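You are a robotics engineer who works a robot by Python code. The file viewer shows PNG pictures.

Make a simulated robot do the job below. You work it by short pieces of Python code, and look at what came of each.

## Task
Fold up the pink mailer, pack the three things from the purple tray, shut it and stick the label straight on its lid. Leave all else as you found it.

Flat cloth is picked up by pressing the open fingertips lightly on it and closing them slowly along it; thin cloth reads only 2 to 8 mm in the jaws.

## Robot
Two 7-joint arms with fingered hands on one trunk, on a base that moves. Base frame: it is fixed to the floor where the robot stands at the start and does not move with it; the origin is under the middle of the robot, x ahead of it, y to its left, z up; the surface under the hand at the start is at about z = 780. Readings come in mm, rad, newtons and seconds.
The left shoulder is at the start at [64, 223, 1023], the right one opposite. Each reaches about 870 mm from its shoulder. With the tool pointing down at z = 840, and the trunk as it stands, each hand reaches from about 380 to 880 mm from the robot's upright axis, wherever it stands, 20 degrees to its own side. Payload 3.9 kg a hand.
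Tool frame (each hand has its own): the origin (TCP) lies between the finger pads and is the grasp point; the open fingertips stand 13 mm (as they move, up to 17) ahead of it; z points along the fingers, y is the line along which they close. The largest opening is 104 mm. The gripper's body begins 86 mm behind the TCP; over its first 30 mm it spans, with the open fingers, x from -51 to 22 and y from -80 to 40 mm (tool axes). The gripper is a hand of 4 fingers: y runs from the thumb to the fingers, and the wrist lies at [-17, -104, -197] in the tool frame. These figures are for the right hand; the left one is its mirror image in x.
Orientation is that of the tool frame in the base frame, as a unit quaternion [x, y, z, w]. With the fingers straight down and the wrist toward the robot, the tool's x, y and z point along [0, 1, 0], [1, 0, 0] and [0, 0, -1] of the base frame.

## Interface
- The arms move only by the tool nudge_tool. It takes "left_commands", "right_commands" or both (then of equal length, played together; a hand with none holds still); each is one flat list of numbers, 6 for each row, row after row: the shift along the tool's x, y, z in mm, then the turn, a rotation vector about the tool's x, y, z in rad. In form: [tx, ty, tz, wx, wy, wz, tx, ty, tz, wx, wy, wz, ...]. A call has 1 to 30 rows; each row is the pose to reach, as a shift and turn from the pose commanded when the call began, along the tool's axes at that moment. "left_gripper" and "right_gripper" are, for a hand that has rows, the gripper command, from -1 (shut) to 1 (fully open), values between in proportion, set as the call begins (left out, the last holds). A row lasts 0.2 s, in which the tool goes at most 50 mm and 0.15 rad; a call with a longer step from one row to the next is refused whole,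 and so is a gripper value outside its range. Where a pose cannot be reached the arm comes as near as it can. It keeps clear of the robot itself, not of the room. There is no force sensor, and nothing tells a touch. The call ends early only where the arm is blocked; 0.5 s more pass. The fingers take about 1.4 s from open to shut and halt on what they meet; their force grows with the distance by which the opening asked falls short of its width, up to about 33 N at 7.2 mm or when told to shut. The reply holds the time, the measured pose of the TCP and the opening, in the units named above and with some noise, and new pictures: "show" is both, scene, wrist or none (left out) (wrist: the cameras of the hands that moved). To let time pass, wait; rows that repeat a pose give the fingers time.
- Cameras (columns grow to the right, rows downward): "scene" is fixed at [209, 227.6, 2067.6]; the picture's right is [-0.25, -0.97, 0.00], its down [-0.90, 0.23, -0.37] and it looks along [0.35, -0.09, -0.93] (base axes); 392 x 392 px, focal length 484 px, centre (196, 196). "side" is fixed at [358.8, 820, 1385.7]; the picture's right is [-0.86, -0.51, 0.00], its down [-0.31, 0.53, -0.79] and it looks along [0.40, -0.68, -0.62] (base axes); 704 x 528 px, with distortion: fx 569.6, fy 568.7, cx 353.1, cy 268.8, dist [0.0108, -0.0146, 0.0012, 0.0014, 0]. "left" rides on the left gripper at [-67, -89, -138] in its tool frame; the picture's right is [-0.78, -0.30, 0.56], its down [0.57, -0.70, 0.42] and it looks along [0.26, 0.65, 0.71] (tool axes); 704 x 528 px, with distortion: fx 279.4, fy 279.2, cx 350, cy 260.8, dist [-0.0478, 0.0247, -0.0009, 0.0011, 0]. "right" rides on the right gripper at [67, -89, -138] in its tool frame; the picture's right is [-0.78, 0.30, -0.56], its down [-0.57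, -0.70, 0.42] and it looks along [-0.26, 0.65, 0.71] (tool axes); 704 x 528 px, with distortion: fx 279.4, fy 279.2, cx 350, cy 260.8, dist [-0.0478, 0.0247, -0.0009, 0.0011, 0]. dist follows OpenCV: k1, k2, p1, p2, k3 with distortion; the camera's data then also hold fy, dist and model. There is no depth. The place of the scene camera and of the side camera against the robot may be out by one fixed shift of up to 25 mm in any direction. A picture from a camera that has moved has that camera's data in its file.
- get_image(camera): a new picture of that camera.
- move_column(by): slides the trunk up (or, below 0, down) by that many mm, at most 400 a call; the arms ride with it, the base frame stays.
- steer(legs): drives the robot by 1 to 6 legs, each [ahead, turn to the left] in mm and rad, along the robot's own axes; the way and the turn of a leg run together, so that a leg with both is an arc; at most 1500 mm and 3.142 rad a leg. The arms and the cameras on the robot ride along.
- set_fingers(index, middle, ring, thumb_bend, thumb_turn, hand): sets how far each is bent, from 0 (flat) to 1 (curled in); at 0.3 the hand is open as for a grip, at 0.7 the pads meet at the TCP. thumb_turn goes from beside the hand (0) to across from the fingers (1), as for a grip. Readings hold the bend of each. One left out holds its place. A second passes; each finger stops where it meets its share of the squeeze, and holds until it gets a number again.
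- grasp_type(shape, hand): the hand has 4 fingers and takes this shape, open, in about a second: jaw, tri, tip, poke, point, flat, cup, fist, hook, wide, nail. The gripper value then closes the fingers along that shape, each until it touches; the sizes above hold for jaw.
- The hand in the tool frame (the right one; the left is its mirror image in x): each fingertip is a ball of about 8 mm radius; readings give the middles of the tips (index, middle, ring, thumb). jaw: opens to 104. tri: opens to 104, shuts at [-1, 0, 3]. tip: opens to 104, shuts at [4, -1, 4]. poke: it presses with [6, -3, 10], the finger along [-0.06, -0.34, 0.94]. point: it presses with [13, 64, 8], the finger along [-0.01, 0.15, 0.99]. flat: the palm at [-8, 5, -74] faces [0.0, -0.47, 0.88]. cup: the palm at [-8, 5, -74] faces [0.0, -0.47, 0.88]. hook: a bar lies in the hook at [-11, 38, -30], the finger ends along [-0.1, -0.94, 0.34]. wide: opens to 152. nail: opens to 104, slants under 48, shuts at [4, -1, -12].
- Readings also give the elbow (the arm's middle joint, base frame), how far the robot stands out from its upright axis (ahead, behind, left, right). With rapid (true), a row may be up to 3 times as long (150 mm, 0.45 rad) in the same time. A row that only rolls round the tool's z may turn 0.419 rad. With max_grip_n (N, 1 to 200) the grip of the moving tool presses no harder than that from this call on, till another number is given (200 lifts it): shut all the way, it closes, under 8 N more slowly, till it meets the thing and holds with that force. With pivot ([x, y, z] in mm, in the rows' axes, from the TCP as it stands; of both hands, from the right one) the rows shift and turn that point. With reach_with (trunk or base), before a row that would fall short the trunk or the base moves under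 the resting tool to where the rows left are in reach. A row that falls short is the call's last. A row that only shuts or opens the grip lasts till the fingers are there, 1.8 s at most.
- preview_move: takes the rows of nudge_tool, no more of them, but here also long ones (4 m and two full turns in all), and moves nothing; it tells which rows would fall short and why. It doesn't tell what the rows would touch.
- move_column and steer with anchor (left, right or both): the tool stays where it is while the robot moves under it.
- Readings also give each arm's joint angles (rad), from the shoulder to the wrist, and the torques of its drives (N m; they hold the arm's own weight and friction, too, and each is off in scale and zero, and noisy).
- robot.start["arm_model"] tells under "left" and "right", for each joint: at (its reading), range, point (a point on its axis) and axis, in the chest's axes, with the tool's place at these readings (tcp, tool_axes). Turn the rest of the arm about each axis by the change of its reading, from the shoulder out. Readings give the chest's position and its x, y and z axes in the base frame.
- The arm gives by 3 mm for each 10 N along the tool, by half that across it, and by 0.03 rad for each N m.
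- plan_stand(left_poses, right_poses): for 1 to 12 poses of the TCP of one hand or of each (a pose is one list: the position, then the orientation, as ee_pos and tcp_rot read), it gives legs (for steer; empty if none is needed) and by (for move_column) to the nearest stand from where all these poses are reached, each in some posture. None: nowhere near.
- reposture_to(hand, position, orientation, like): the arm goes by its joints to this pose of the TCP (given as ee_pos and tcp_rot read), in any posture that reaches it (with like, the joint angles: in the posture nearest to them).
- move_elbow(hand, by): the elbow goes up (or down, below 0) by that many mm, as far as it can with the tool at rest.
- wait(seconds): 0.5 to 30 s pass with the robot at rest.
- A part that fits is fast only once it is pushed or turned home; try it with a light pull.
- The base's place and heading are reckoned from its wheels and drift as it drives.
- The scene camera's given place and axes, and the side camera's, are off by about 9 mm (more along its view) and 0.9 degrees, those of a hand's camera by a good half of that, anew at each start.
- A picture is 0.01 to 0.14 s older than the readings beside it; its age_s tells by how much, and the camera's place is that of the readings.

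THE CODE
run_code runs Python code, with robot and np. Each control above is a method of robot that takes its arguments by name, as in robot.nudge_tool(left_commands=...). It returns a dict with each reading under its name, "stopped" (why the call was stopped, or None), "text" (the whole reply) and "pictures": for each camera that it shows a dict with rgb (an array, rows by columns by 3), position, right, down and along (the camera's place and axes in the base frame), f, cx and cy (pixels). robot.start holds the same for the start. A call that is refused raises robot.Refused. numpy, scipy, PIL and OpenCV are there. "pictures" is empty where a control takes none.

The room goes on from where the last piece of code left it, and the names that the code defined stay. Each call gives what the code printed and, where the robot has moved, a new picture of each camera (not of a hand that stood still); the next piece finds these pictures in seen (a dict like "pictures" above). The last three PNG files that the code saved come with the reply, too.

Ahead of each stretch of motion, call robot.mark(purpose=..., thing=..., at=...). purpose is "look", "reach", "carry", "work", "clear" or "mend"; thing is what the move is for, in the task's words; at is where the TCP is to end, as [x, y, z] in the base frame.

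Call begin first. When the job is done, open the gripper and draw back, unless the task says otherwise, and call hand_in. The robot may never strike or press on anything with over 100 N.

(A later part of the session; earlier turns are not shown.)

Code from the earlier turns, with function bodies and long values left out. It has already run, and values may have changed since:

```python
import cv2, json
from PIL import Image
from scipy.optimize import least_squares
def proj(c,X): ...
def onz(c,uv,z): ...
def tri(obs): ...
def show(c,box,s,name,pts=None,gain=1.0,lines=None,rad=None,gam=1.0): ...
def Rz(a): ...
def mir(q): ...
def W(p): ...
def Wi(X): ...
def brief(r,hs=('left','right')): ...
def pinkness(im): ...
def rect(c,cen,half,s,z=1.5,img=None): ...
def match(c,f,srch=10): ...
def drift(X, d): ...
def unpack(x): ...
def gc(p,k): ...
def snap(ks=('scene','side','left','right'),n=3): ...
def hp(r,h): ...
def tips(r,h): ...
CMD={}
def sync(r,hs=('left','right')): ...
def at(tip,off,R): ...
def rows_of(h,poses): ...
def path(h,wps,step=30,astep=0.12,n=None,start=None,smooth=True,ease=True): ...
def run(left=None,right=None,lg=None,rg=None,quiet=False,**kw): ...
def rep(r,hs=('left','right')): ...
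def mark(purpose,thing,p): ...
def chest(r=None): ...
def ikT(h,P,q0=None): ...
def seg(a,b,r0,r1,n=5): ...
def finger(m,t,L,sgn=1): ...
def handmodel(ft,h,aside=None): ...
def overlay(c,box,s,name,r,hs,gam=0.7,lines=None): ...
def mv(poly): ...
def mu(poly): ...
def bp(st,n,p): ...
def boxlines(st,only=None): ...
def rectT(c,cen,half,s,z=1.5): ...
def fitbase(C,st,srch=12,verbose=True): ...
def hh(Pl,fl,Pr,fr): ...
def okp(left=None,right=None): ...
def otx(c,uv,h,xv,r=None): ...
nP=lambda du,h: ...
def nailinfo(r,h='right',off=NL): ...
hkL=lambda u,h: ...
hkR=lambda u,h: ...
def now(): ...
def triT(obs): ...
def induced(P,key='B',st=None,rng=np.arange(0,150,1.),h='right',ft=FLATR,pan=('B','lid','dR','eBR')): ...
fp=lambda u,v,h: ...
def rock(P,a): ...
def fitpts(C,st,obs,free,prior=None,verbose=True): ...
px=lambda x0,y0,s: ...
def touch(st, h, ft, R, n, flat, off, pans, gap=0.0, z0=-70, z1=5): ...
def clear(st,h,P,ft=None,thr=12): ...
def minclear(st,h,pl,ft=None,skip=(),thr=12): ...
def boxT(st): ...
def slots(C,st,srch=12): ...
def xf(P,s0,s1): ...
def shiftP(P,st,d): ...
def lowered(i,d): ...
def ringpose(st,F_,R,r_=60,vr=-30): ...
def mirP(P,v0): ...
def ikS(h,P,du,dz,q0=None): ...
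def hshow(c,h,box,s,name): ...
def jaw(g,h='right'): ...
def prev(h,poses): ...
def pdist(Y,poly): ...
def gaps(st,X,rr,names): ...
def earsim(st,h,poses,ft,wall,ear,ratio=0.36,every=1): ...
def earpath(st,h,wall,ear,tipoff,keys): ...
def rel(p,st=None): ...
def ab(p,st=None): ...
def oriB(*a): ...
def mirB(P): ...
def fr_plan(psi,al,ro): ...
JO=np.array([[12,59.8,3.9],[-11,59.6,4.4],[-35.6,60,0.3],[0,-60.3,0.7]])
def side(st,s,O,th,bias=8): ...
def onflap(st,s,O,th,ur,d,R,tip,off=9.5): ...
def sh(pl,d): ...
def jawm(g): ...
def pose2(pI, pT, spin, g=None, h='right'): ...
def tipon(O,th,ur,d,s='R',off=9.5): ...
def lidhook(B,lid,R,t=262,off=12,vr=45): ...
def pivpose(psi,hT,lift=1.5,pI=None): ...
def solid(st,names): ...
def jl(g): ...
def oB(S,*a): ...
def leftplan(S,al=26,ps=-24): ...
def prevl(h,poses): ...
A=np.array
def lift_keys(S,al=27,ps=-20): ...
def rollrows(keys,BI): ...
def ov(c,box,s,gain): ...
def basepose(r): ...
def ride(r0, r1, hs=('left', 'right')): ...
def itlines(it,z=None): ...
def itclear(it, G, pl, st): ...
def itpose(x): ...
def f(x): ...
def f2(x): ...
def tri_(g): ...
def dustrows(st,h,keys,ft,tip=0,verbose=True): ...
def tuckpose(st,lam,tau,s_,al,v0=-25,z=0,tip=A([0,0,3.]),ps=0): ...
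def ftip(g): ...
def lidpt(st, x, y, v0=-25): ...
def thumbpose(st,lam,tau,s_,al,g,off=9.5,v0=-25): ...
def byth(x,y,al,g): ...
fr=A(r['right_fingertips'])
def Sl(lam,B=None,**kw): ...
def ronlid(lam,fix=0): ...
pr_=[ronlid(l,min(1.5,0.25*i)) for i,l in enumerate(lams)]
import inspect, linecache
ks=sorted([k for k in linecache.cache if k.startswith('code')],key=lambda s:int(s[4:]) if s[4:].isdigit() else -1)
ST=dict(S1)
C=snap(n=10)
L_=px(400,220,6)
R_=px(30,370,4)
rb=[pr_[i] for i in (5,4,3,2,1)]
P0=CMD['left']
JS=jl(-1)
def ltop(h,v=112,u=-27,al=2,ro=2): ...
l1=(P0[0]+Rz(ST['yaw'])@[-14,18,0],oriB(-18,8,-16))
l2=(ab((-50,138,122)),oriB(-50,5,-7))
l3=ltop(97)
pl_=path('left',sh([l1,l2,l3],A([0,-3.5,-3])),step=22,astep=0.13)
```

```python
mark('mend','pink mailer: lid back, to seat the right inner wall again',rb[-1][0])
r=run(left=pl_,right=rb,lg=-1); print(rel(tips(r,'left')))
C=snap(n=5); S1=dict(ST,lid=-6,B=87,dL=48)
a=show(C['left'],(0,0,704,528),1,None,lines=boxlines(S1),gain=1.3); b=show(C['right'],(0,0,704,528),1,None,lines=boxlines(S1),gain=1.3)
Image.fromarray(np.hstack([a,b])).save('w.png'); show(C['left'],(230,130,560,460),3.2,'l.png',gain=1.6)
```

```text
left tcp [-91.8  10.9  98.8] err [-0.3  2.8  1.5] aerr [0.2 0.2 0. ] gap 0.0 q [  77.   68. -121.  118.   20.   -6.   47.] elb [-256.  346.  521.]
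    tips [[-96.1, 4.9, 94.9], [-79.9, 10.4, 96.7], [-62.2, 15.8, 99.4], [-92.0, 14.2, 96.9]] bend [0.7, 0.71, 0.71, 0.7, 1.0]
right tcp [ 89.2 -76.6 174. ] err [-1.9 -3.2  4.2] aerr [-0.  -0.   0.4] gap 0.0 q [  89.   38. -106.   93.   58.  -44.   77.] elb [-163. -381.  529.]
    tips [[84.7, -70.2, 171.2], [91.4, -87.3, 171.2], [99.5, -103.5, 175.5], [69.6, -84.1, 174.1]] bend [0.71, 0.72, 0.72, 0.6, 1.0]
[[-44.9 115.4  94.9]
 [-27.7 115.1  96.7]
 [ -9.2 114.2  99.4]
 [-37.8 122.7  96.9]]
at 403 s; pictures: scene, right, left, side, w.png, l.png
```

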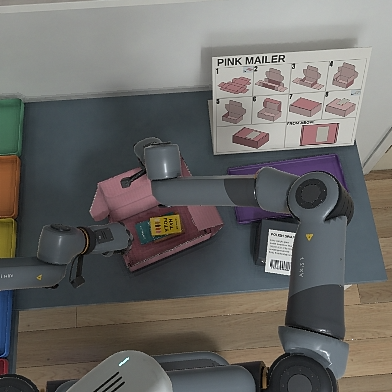

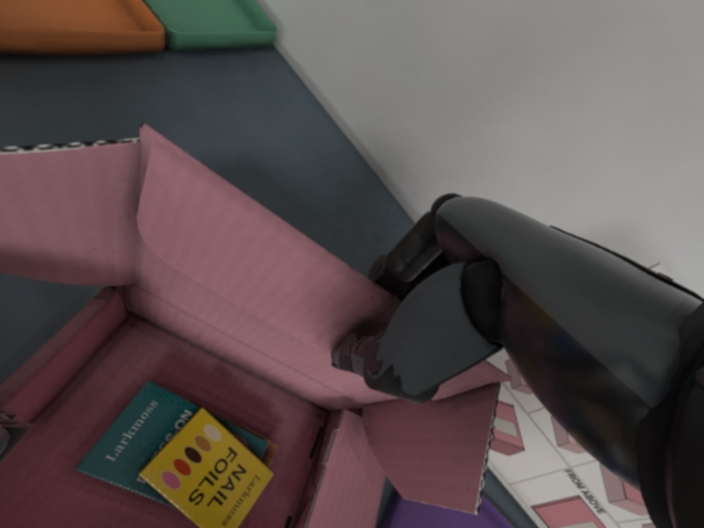

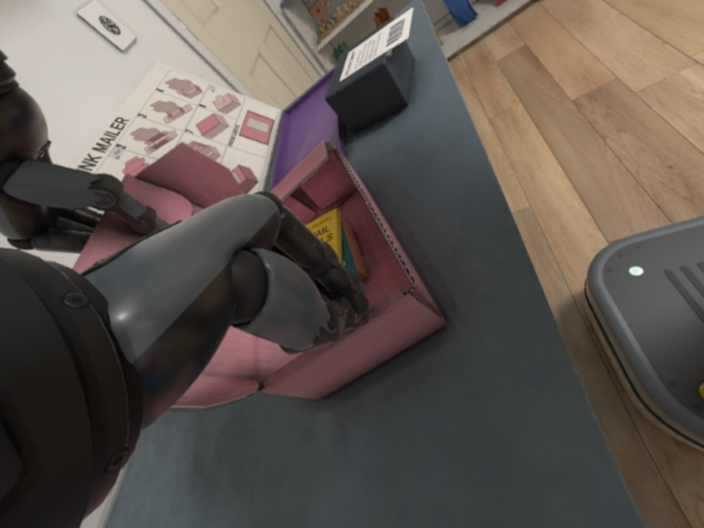

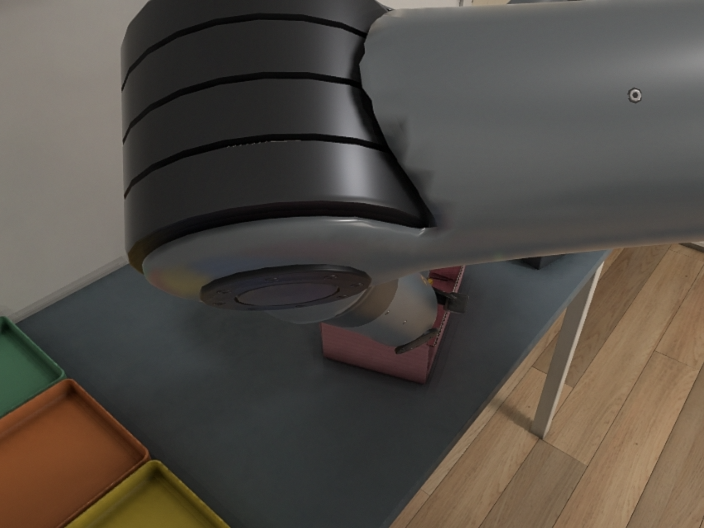

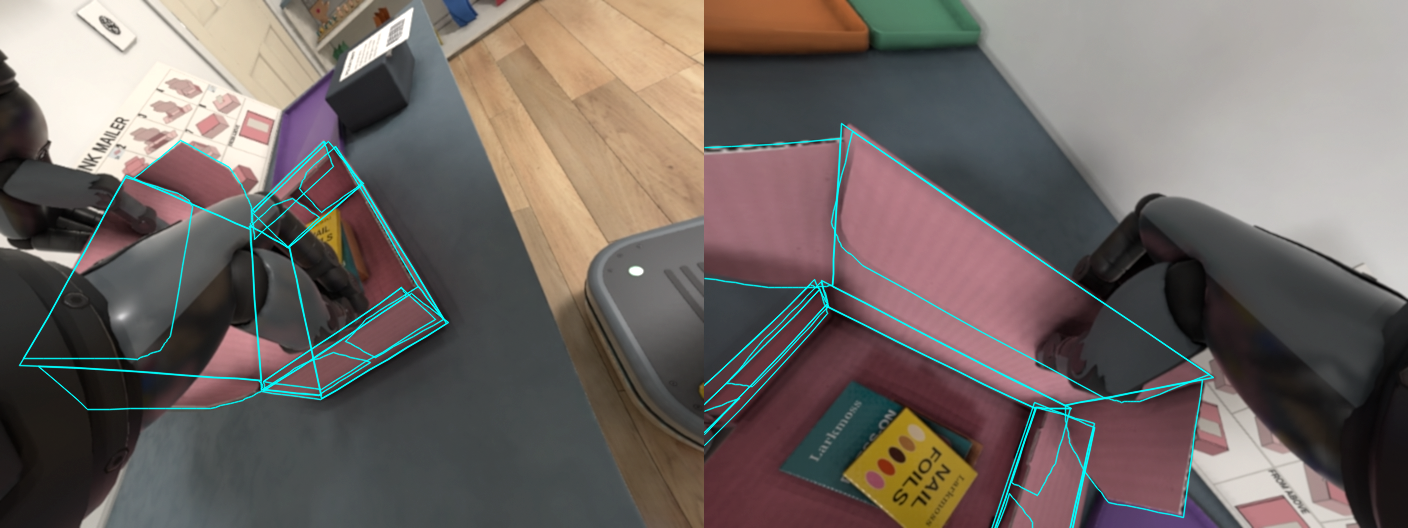

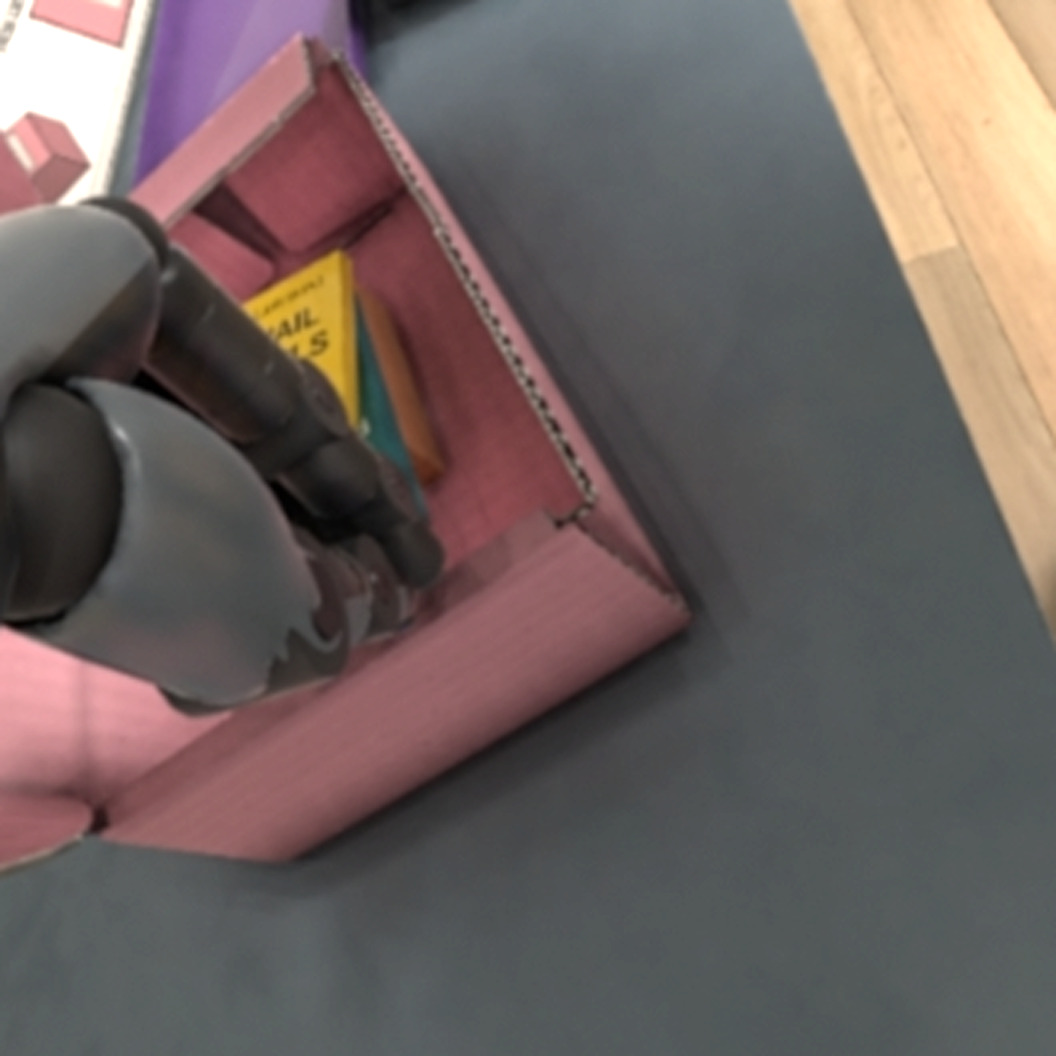

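```python
def fitpts(C,st,obs,free,prior=None,verbose=True):
    def f(x):
        s=dict(st,**dict(zip(free,x))); Tm=boxT(s); r=[]
        for k,n,p,uv in obs: r+=list(proj(C[k],Tm[n][1]+Tm[n][0]@np.r_[p,0][:3])[0]-uv)
        r+=[(x[i]-st.get(n,0))/(prior or {}).get(n,40) for i,n in enumerate(free)]
        return np.array(r)
    so=least_squares(f,[st.get(n,0)+1e-3 for n in free],loss='soft_l1')
    s=dict(st,**dict(zip(free,so.x)))
    print({n:round(float(s[n]),1) for n in free},'res',np.hypot(*so.fun[:2*len(obs)].reshape(-1,2).T).round(1))
    return s
C=snap(n=10); L_=px(230,130,3.2)
obs=[('left','oL',(-76,192,-1.5),L_(577,523)),('left','oL',(-76,118,-1.5),L_(690,618)),('left','oL',(76,118,-1.5),L_(290,860)),('left','oL',(76,192,-1.5),L_(100,835)),('left','iL',(-72,199,-1.5),L_(543,510)),('left','F',(-147,-115),L_(335,55)),('left','F',(-147,115),L_(595,497)),('left','iR',(-68.5,-270),L_(313,90)),('left','iR',(-72,-199,-1.5),L_(302,35))]
S1=fitpts(C,dict(ST,lid=-6,B=87,dL=48,tL=88,iL=92),obs,['u','v','yaw','F','oR','iR','oL'],prior={'F':3,'oL':1.5})
print(rel(tips(r,'left'),S1)); print(r['left_fingertips'])
a=show(C['left'],(370,260,460,350),10,None,gain=1.7); b=show(C['right'],(0,270,150,480),4.28,None,gain=2.6)
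Image.fromarray(np.hstack([a[:898],b[:898]])).save('a.png')
show(C['right'],(220,360,540,528),3.5,'r.png',gain=2.0,lines=boxlines(S1,['iR','dR']))
```

```text
{'u': -13.5, 'v': -89.7, 'yaw': 19.7, 'F': 83.7, 'oR': 48.0, 'iR': 67.5, 'oL': 90.1} res [0.5 1.7 1.4 1.1 3.4 1.3 0.6 0.2 0.5]
[[-46.  116.9  94.9]
 [-28.8 116.6  96.7]
 [-10.3 115.8  99.4]
 [-39.  124.2  96.9]]
[[-6.3, 4.1, 3.8], [10.9, 4.4, 2.6], [29.5, 5.4, 0.6], [0.8, -3.2, 1.8]]
at 403 s; pictures: a.png, r.png
```

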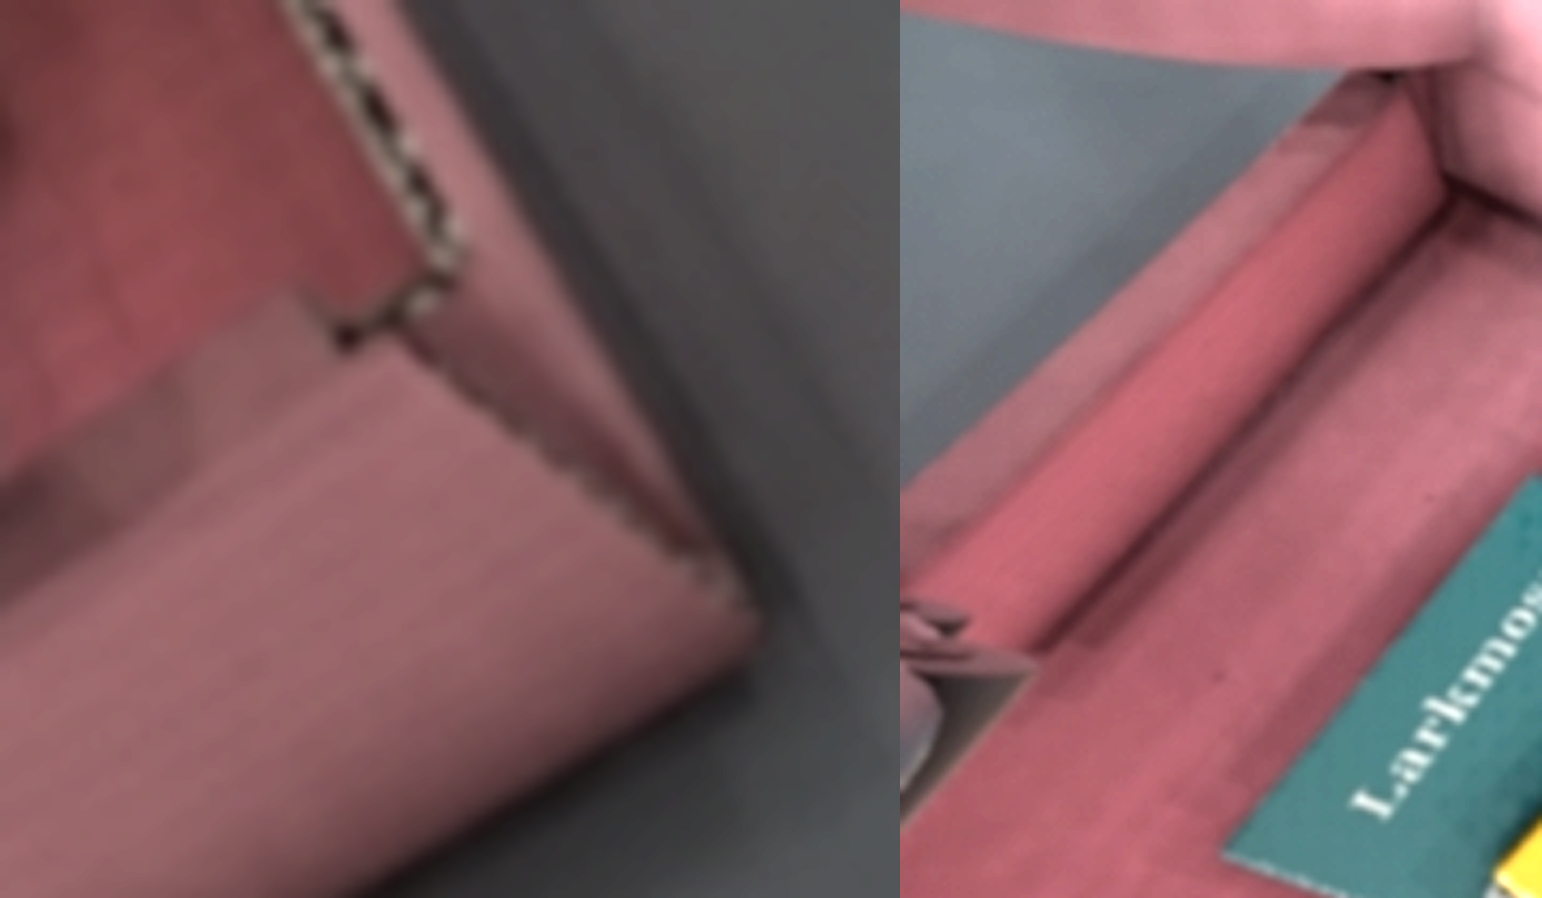

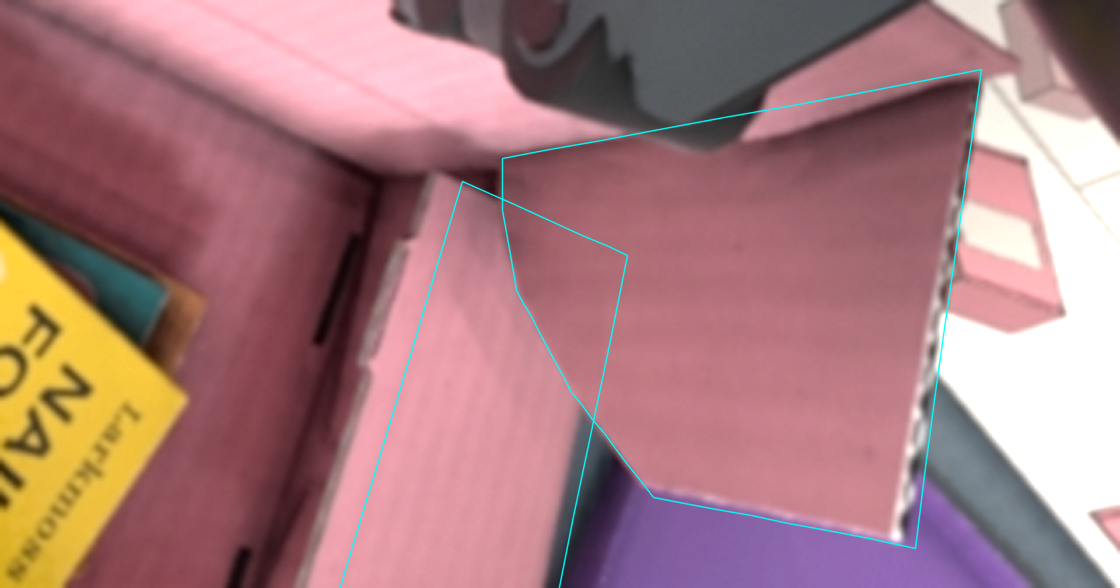

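```python
ST=dict(ST,u=-13.9,v=-89.3,yaw=19.75,lid=-6,B=87,dL=48,tL=90,iL=90,oR=55,tR=53,iR=64)
G5=jl(-0.5)
def ltop(h,v=112,u=-28,al=4,ro=1): return at(ab((u,v,h)),G5[1],oriB(-90,al,ro))
BL=A([0.3,-3,-2])
P1=ltop(88); P1=(P1[0]+BL,P1[1])
mark('reach','pink mailer: top of the left wall',P1[0])
r=run(left=path('left',[P1],n=4),lg=-0.5); print(rel(tips(r,'left')),r['left_fingertips'],r['left_joint torques']); TQ0=A(r['left_joint torques'])
C0=snap(['left','right'],n=8)
a=show(C0['left'],(280,220,460,400),5,None,gain=1.7,pts=tips(r,'left'),rad=8); b=show(C0['right'],(0,270,150,480),4.28,None,gain=2.6,pts=tips(r,'left'),rad=8)
Image.fromarray(np.hstack([a[:898],b[:898]])).save('a.png')
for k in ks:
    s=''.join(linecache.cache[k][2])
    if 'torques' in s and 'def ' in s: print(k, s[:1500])
```

```text
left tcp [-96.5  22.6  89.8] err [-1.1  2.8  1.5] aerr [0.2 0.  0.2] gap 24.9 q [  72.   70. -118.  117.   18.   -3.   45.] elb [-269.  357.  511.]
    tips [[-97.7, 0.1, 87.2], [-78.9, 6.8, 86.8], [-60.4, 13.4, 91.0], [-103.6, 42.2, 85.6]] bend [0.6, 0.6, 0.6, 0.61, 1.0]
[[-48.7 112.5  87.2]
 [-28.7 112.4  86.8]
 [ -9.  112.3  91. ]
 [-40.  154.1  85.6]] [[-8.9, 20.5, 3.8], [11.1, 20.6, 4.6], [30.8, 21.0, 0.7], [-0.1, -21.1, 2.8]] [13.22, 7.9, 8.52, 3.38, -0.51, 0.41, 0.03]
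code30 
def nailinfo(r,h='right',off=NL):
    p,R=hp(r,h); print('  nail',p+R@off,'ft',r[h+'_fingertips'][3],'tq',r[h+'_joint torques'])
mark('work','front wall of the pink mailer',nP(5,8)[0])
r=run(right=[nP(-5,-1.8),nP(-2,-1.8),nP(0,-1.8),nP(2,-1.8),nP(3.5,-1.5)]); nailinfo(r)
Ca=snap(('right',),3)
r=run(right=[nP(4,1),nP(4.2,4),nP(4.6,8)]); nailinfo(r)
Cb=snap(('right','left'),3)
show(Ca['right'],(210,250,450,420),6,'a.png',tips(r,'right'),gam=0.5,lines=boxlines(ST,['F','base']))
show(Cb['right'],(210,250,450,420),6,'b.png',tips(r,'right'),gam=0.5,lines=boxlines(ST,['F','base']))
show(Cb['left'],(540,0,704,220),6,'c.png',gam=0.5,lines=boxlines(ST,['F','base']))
at 404 s; pictures: scene, left, side, a.png
```

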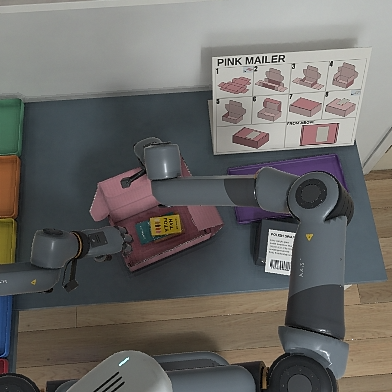

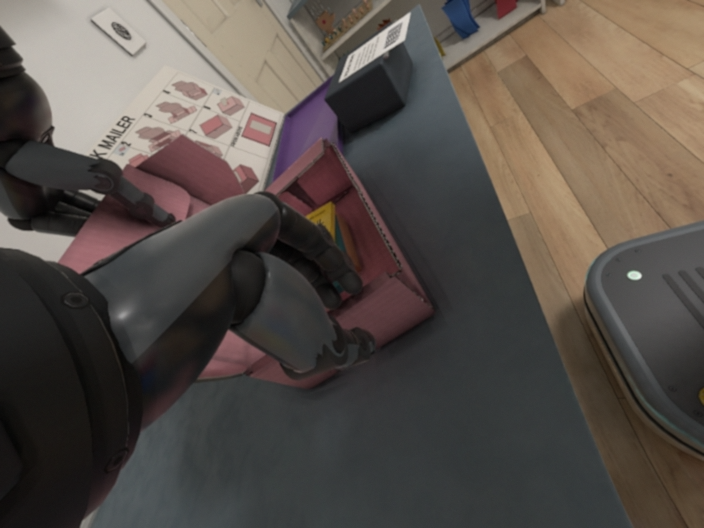

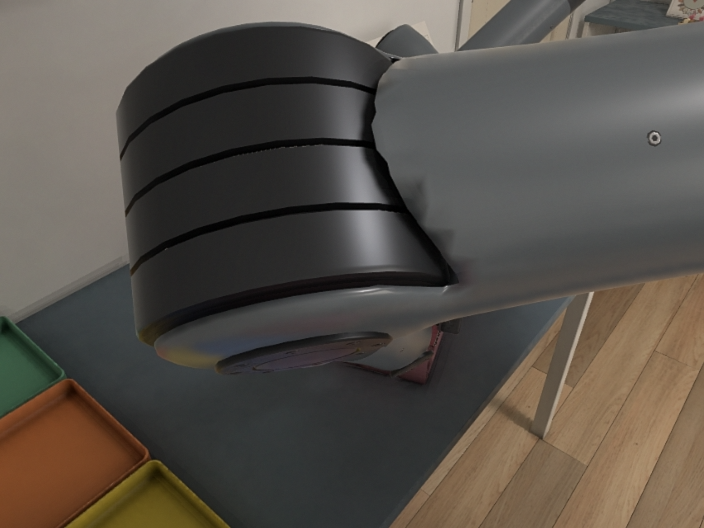

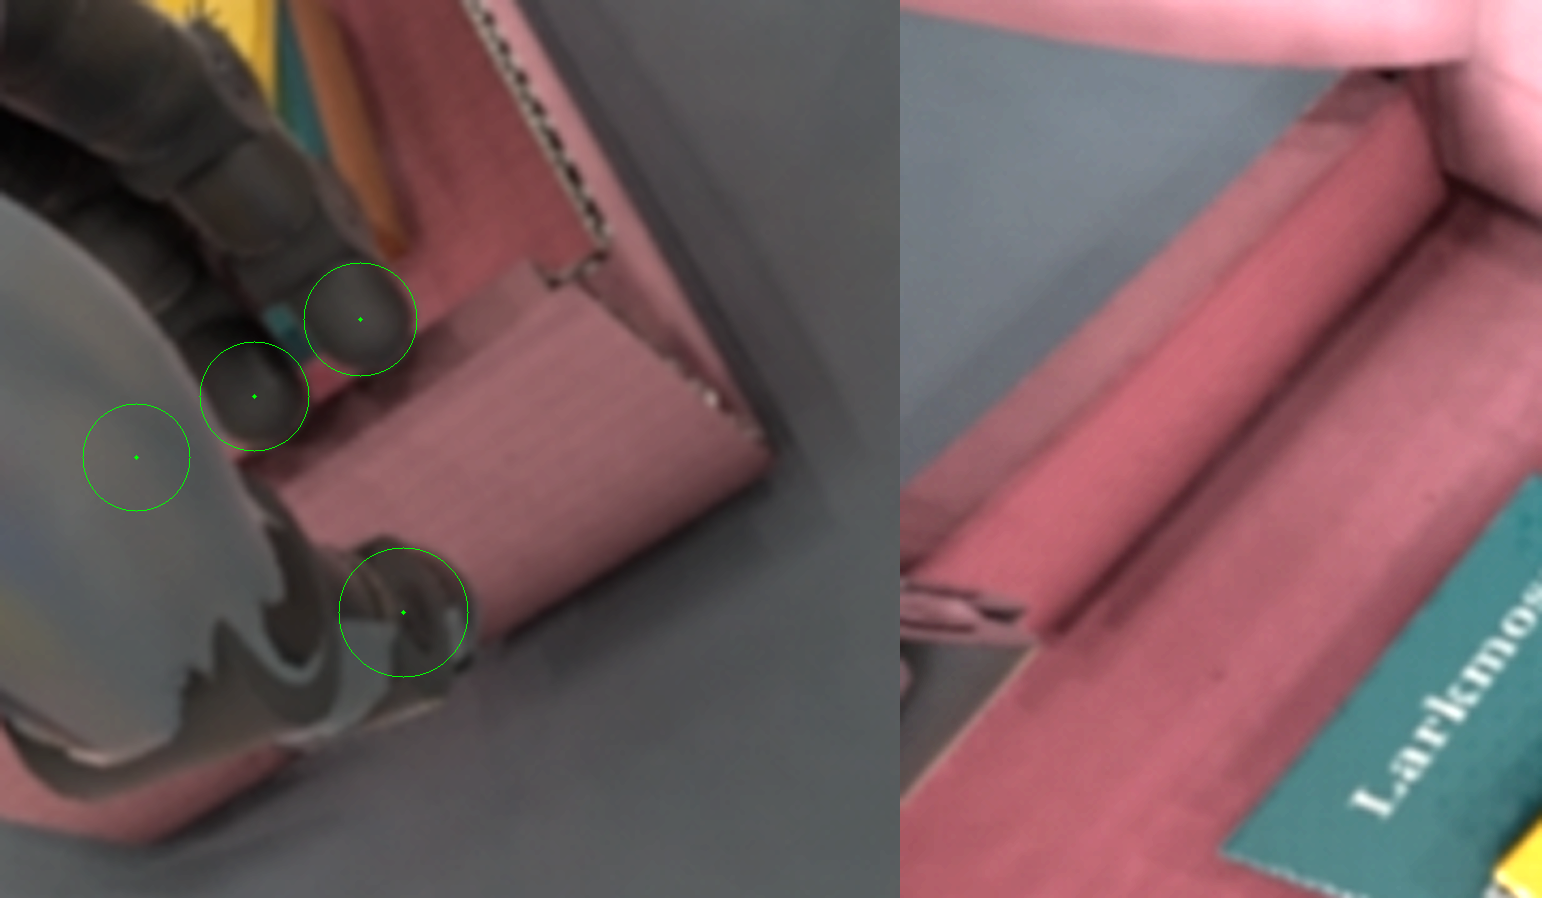

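```python
P0=CMD['left']
mark('work','pink mailer: press the top of the left wall home',P0[0]+[0,0,-13])
r=run(left=path('left',[(P0[0]+[0,0,-13],P0[1])],n=5)); print(rel(tips(r,'left')),r['left_fingertips'],A(r['left_joint torques'])-TQ0)
C=snap(['left','right'],n=8)
a=show(C['left'],(280,220,460,400),5,None,gain=1.7,pts=tips(r,'left'),rad=8); b=show(C['right'],(0,270,150,480),4.28,None,gain=2.6,pts=tips(r,'left'),rad=8)
Image.fromarray(np.hstack([a[:898],b[:898]])).save('a.png')
d=np.abs(C['right']['rgb'].astype(float)-C0['right']['rgb'].astype(float)).mean(2)
Image.fromarray(np.clip(cv2.resize(d[240:528,0:400],None,fx=2.5,fy=2.5)*12,0,255).astype(np.uint8)).save('d.png')
```

```text
left tcp [-94.7  19.4  85.6] err [ 0.6 -0.4 10.3] aerr [-0.5 -0.4  0.1] gap 26.3 q [  70.   70. -117.  116.   18.   -2.   45.] elb [-270.  357.  503.]
    tips [[-96.0, -3.2, 83.3], [-77.4, 5.6, 85.3], [-58.6, 10.1, 87.2], [-101.8, 39.3, 80.4]] bend [0.6, 0.63, 0.6, 0.6, 1.0]
[[-48.1 108.8  83.3]
 [-27.7 110.8  85.3]
 [ -8.5 108.6  87.2]
 [-39.3 150.7  80.4]] [[-8.9, 20.5, 3.8], [11.6, 18.7, 2.0], [30.8, 21.0, 0.7], [0.0, -21.5, 3.5]] [-6.6 -0.3 -7.2 -2.2  0.4 -1.2 -0.1]
at 406 s; pictures: scene, left, side, a.png, d.png
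```

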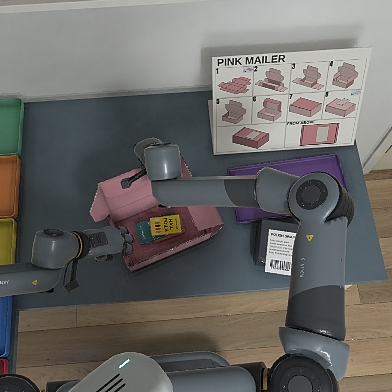

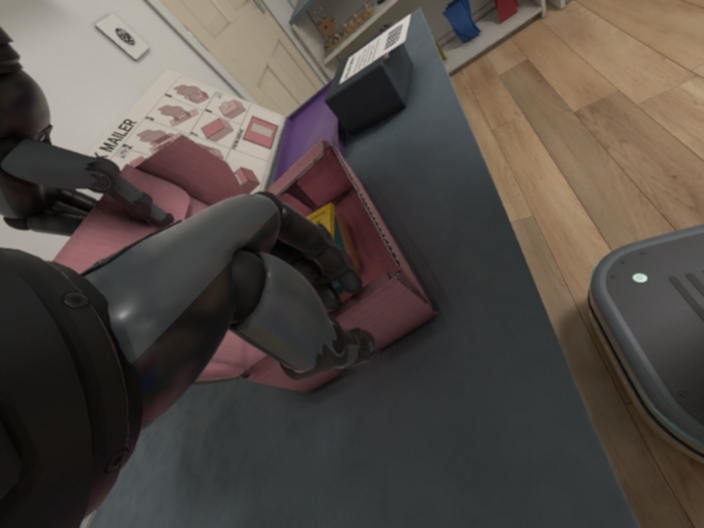

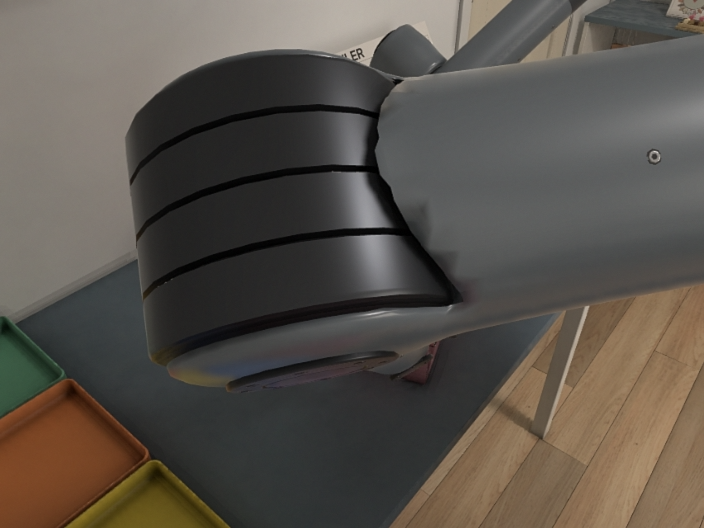

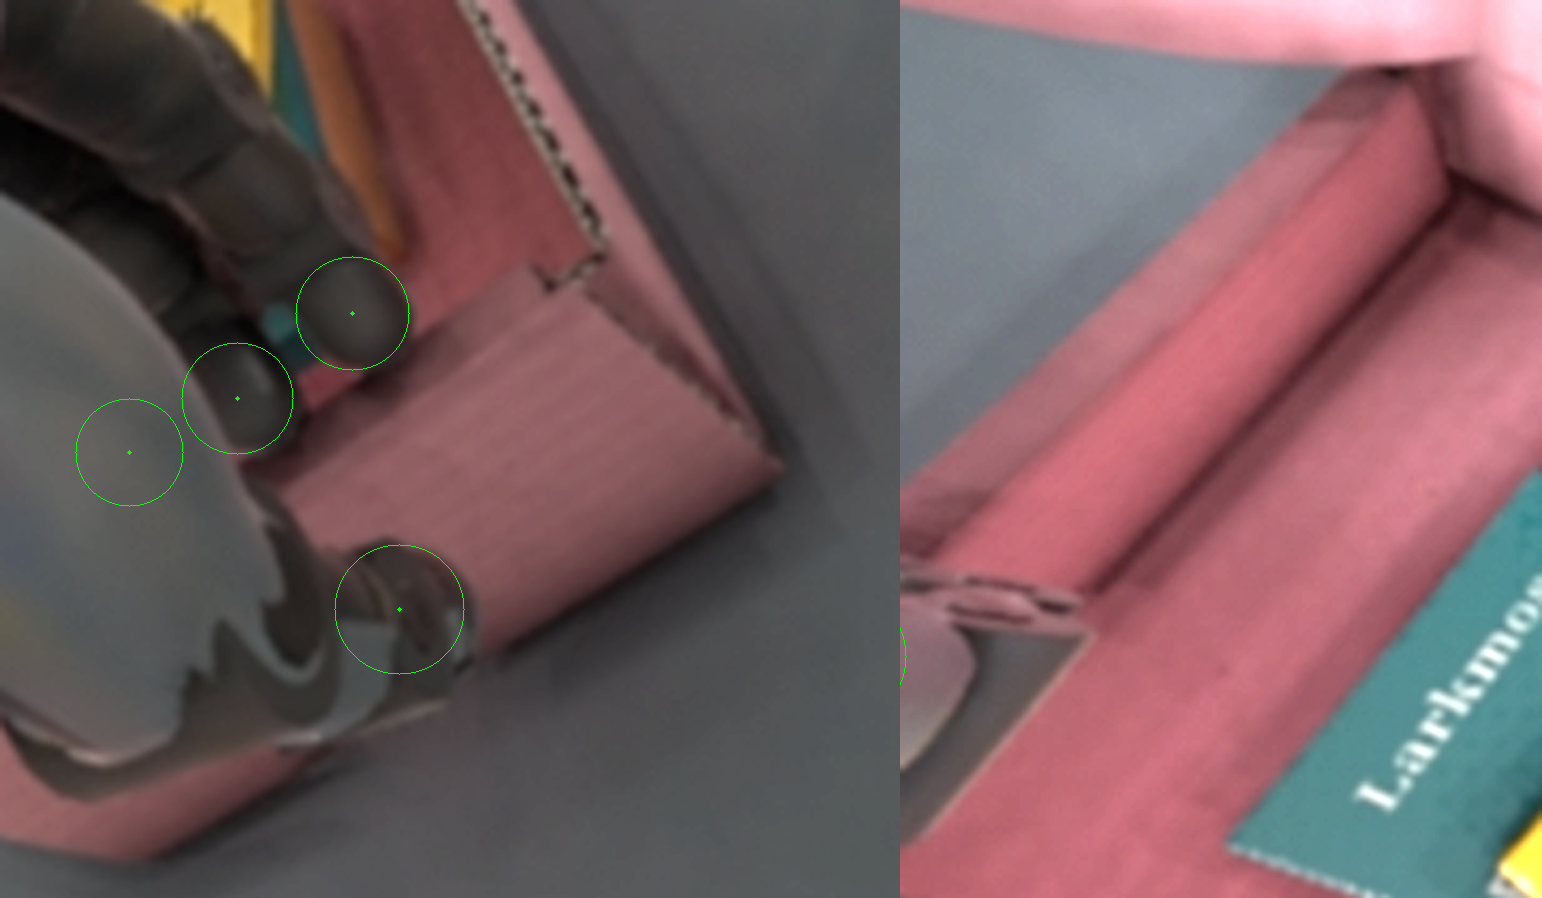

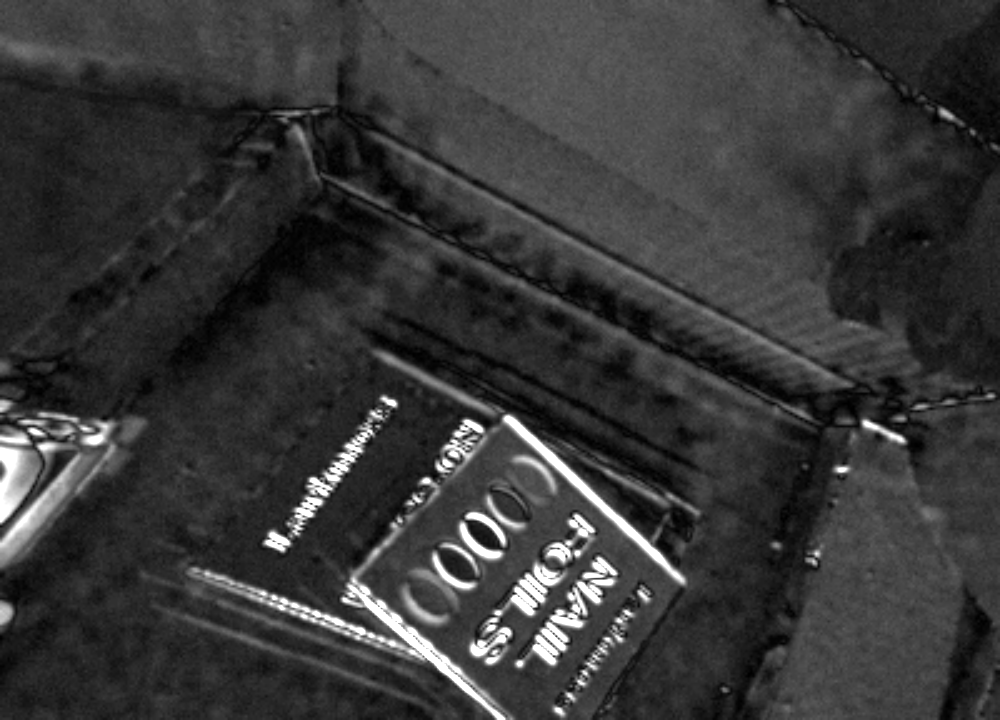

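```python
print(rel(tips(r,'right')), rel(bp(ST,'lid',(292,-25))))
k5=[(-9,152,47,-8,-.75),(-9,130,47,-9,-.45),(-8,110,48,-10,-.18),(-8,93,49,-10,0),(-7,76,50,-9,0)]
BT=A([2,3,-3])
w=[thumbpose(ST,*k,v0=-22)[1] for k in k5]
for k,P in zip(k5,w):
    S=thumbpose(ST,*k,v0=-22)[0]; print(rel(P[0]),{n:v[:2] for n,v in clear(S,'right',P,jawm(k[4]),12).items()})
pa=sh(w,BT)
wp=[(ab((62,-26,266)),oriB(2,-3,0)),(ab((-8,-62,268)),oriB(22,6,-2)),(ab((-48,-116,205)),oriB(58,10,-5)),(ab((-40,-128,122)),oriB(90,8,-6))]
pb=path('right',sh(wp,A([1,2,-3])),start=pa[-1],step=36,astep=0.135); print(len(pb))
for lam in (-7,4):
    print(lam,minclear(dict(ST,lid=lam+3,tuck=86),'right',pb[:3],jawm(0.3),thr=25),minclear(dict(ST,lid=lam+3,tuck=86),'right',pb[3:],jawm(1),thr=25))
fl=A(r['left_fingertips']); print(min(hh(CMD['left'],fl,P,JO) for P in pb))
print(prevl('right',pa+pb))
```

```text
[[ 99.  -15.2 170.7]
 [ 99.  -33.5 170.3]
 [101.1 -51.5 174.6]
 [ 79.7 -22.3 173. ]] [100.5 -25.  216.1]
[ 80.3 -22.  184.8] {'lid': (-8.0, 'i11'), 'tuck': (-0.0, 't10')}
[ 78.5 -22.  198.8] {'lid': (-6.3, 'm11'), 'tuck': (-0.0, 't10')}
[ 79.  -22.  212.6] {'lid': (1.2, 'm11'), 'tuck': (0.0, 't10')}
[ 84.5 -22.  226. ] {'lid': (9.6, 'm11'), 'tuck': (0.0, 't10')}
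[ 86.7 -22.  240. ] {'tuck': (-0.0, 't10')}
16
-7 {'tuck': (19.9, 't10', 0)} {'tuck': (-0.1, 'r11', 5)}
4 {} {'tuck': (-7.3, 'r9', 7), 'dR': (9.9, 'r2', 12)}
(135, 'm5', 'i11')
ok
at 406 s; pictures: scene, side
```

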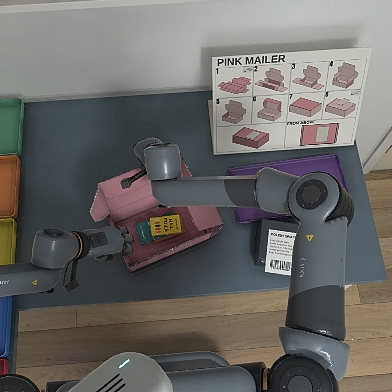

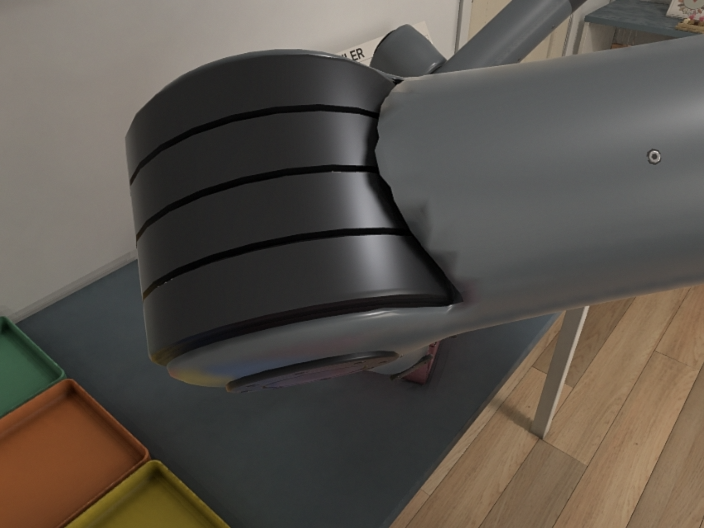

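```python
P0=CMD['right']; w=[(ab((94,-22,177)),oriB(0,-8,0)),(ab((85,-22,188)),oriB(0,-8,0)),(ab((81,-22,201)),oriB(0,-9,0))]+[thumbpose(ST,*k,v0=-22)[1] for k in k5[2:]]
pa=sh(w,BT)
wp=[(ab((58,-28,268)),oriB(3,-3,0)),(ab((-22,-72,274)),oriB(26,6,-2)),(ab((-64,-124,212)),oriB(62,10,-5)),(ab((-44,-128,122)),oriB(90,8,-6))]
pb=path('right',sh(wp,A([1,2,-3])),start=pa[-1],step=36,astep=0.135); print(len(pb))
for lam in (-7,4):
    print(lam,minclear(dict(ST,lid=lam+3,tuck=86),'right',pb[3:],jawm(1),thr=25))
Pl=(CMD['left'][0]+[0,0,3],CMD['left'][1])
if okp(right=pa+pb):
    mark('mend','pink mailer: let go of the lid, over to the right wall',pb[-1][0])
    r=run(left=path('left',[Pl],n=4),right=pa,rg=0,quiet=True); print(r['right_finger_gap'],rel(tips(r,'right')))
    if r['right_finger_gap']>40:
        r=run(right=pb,rg=1); print(rel(tips(r,'left')))
    C=snap(n=4)
    a=show(C['left'],(0,0,704,528),1,None,lines=boxlines(dict(ST,tuck=86)),gain=1.3); b=show(C['right'],(0,0,704,528),1,None,lines=boxlines(dict(ST,tuck=86)),gain=1.3)
    Image.fromarray(np.hstack([a,b])).save('w.png')
```

```text
16
-7 {'tuck': (20.9, 'r11', 5)}
4 {'tuck': (-2.2, 'r11', 7), 'dR': (13.3, 'r2', 12)}
52.7 [[120.4 -12.9 232. ]
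 [119.9 -34.4 232.1]
 [120.4 -55.2 236.8]
 [ 52.  -23.5 243.8]]
right tcp [ -12.6 -225.8  120.1] err [-1.6 -3.2  1.1] aerr [ 0.2 -0.5  0.3] gap 104.1 q [  86.   55. -130.   81.    2.   48.   43.] elb [-201. -471.  529.]
    tips [[-44.5, -174.8, 124.5], [-22.4, -167.1, 125.6], [-0.8, -158.5, 131.8], [8.5, -280.9, 111.0]] bend [0.3, 0.3, 0.3, 0.34, 0.98]
[[-48.8 113.2  84.5]
 [-28.6 113.3  85. ]
 [ -9.1 113.   88.3]
 [-39.9 155.1  81.6]]
at 412 s; pictures: scene, right, side, w.png
```

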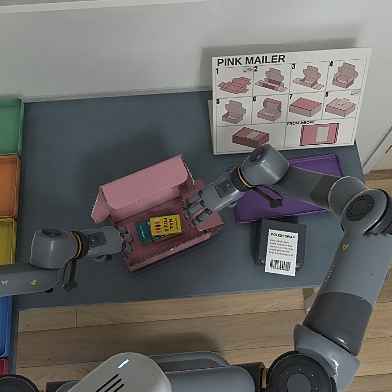

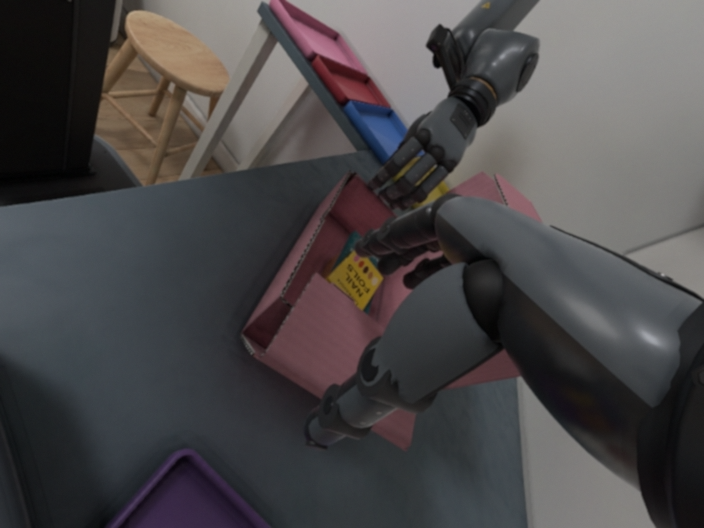

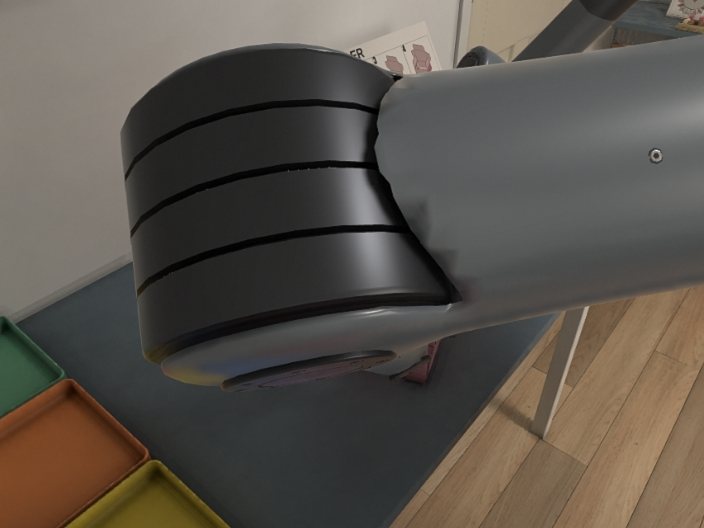

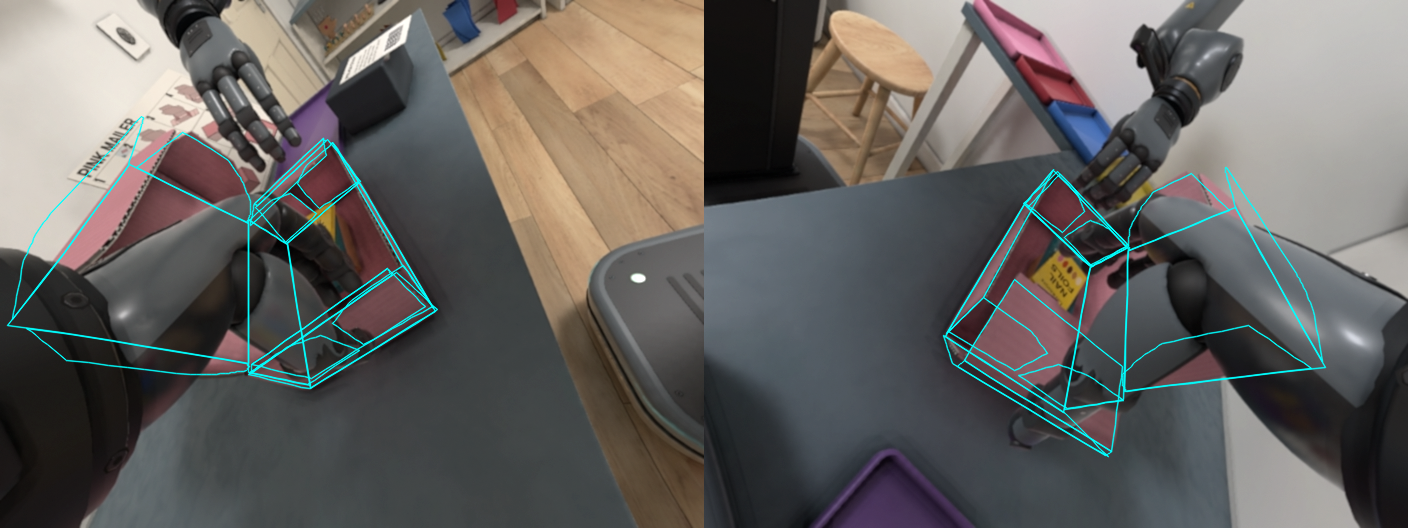

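```python
C=snap(n=10)
show(C['left'],(40,100,380,320),3.4,'l.png',gain=1.6); show(C['right'],(220,150,560,470),3.2,'r.png',gain=1.7); show(C['scene'],(80,135,250,290),6,'c.png',gain=1.3)
```

```text
at 412 s; pictures: l.png, r.png, c.png
```

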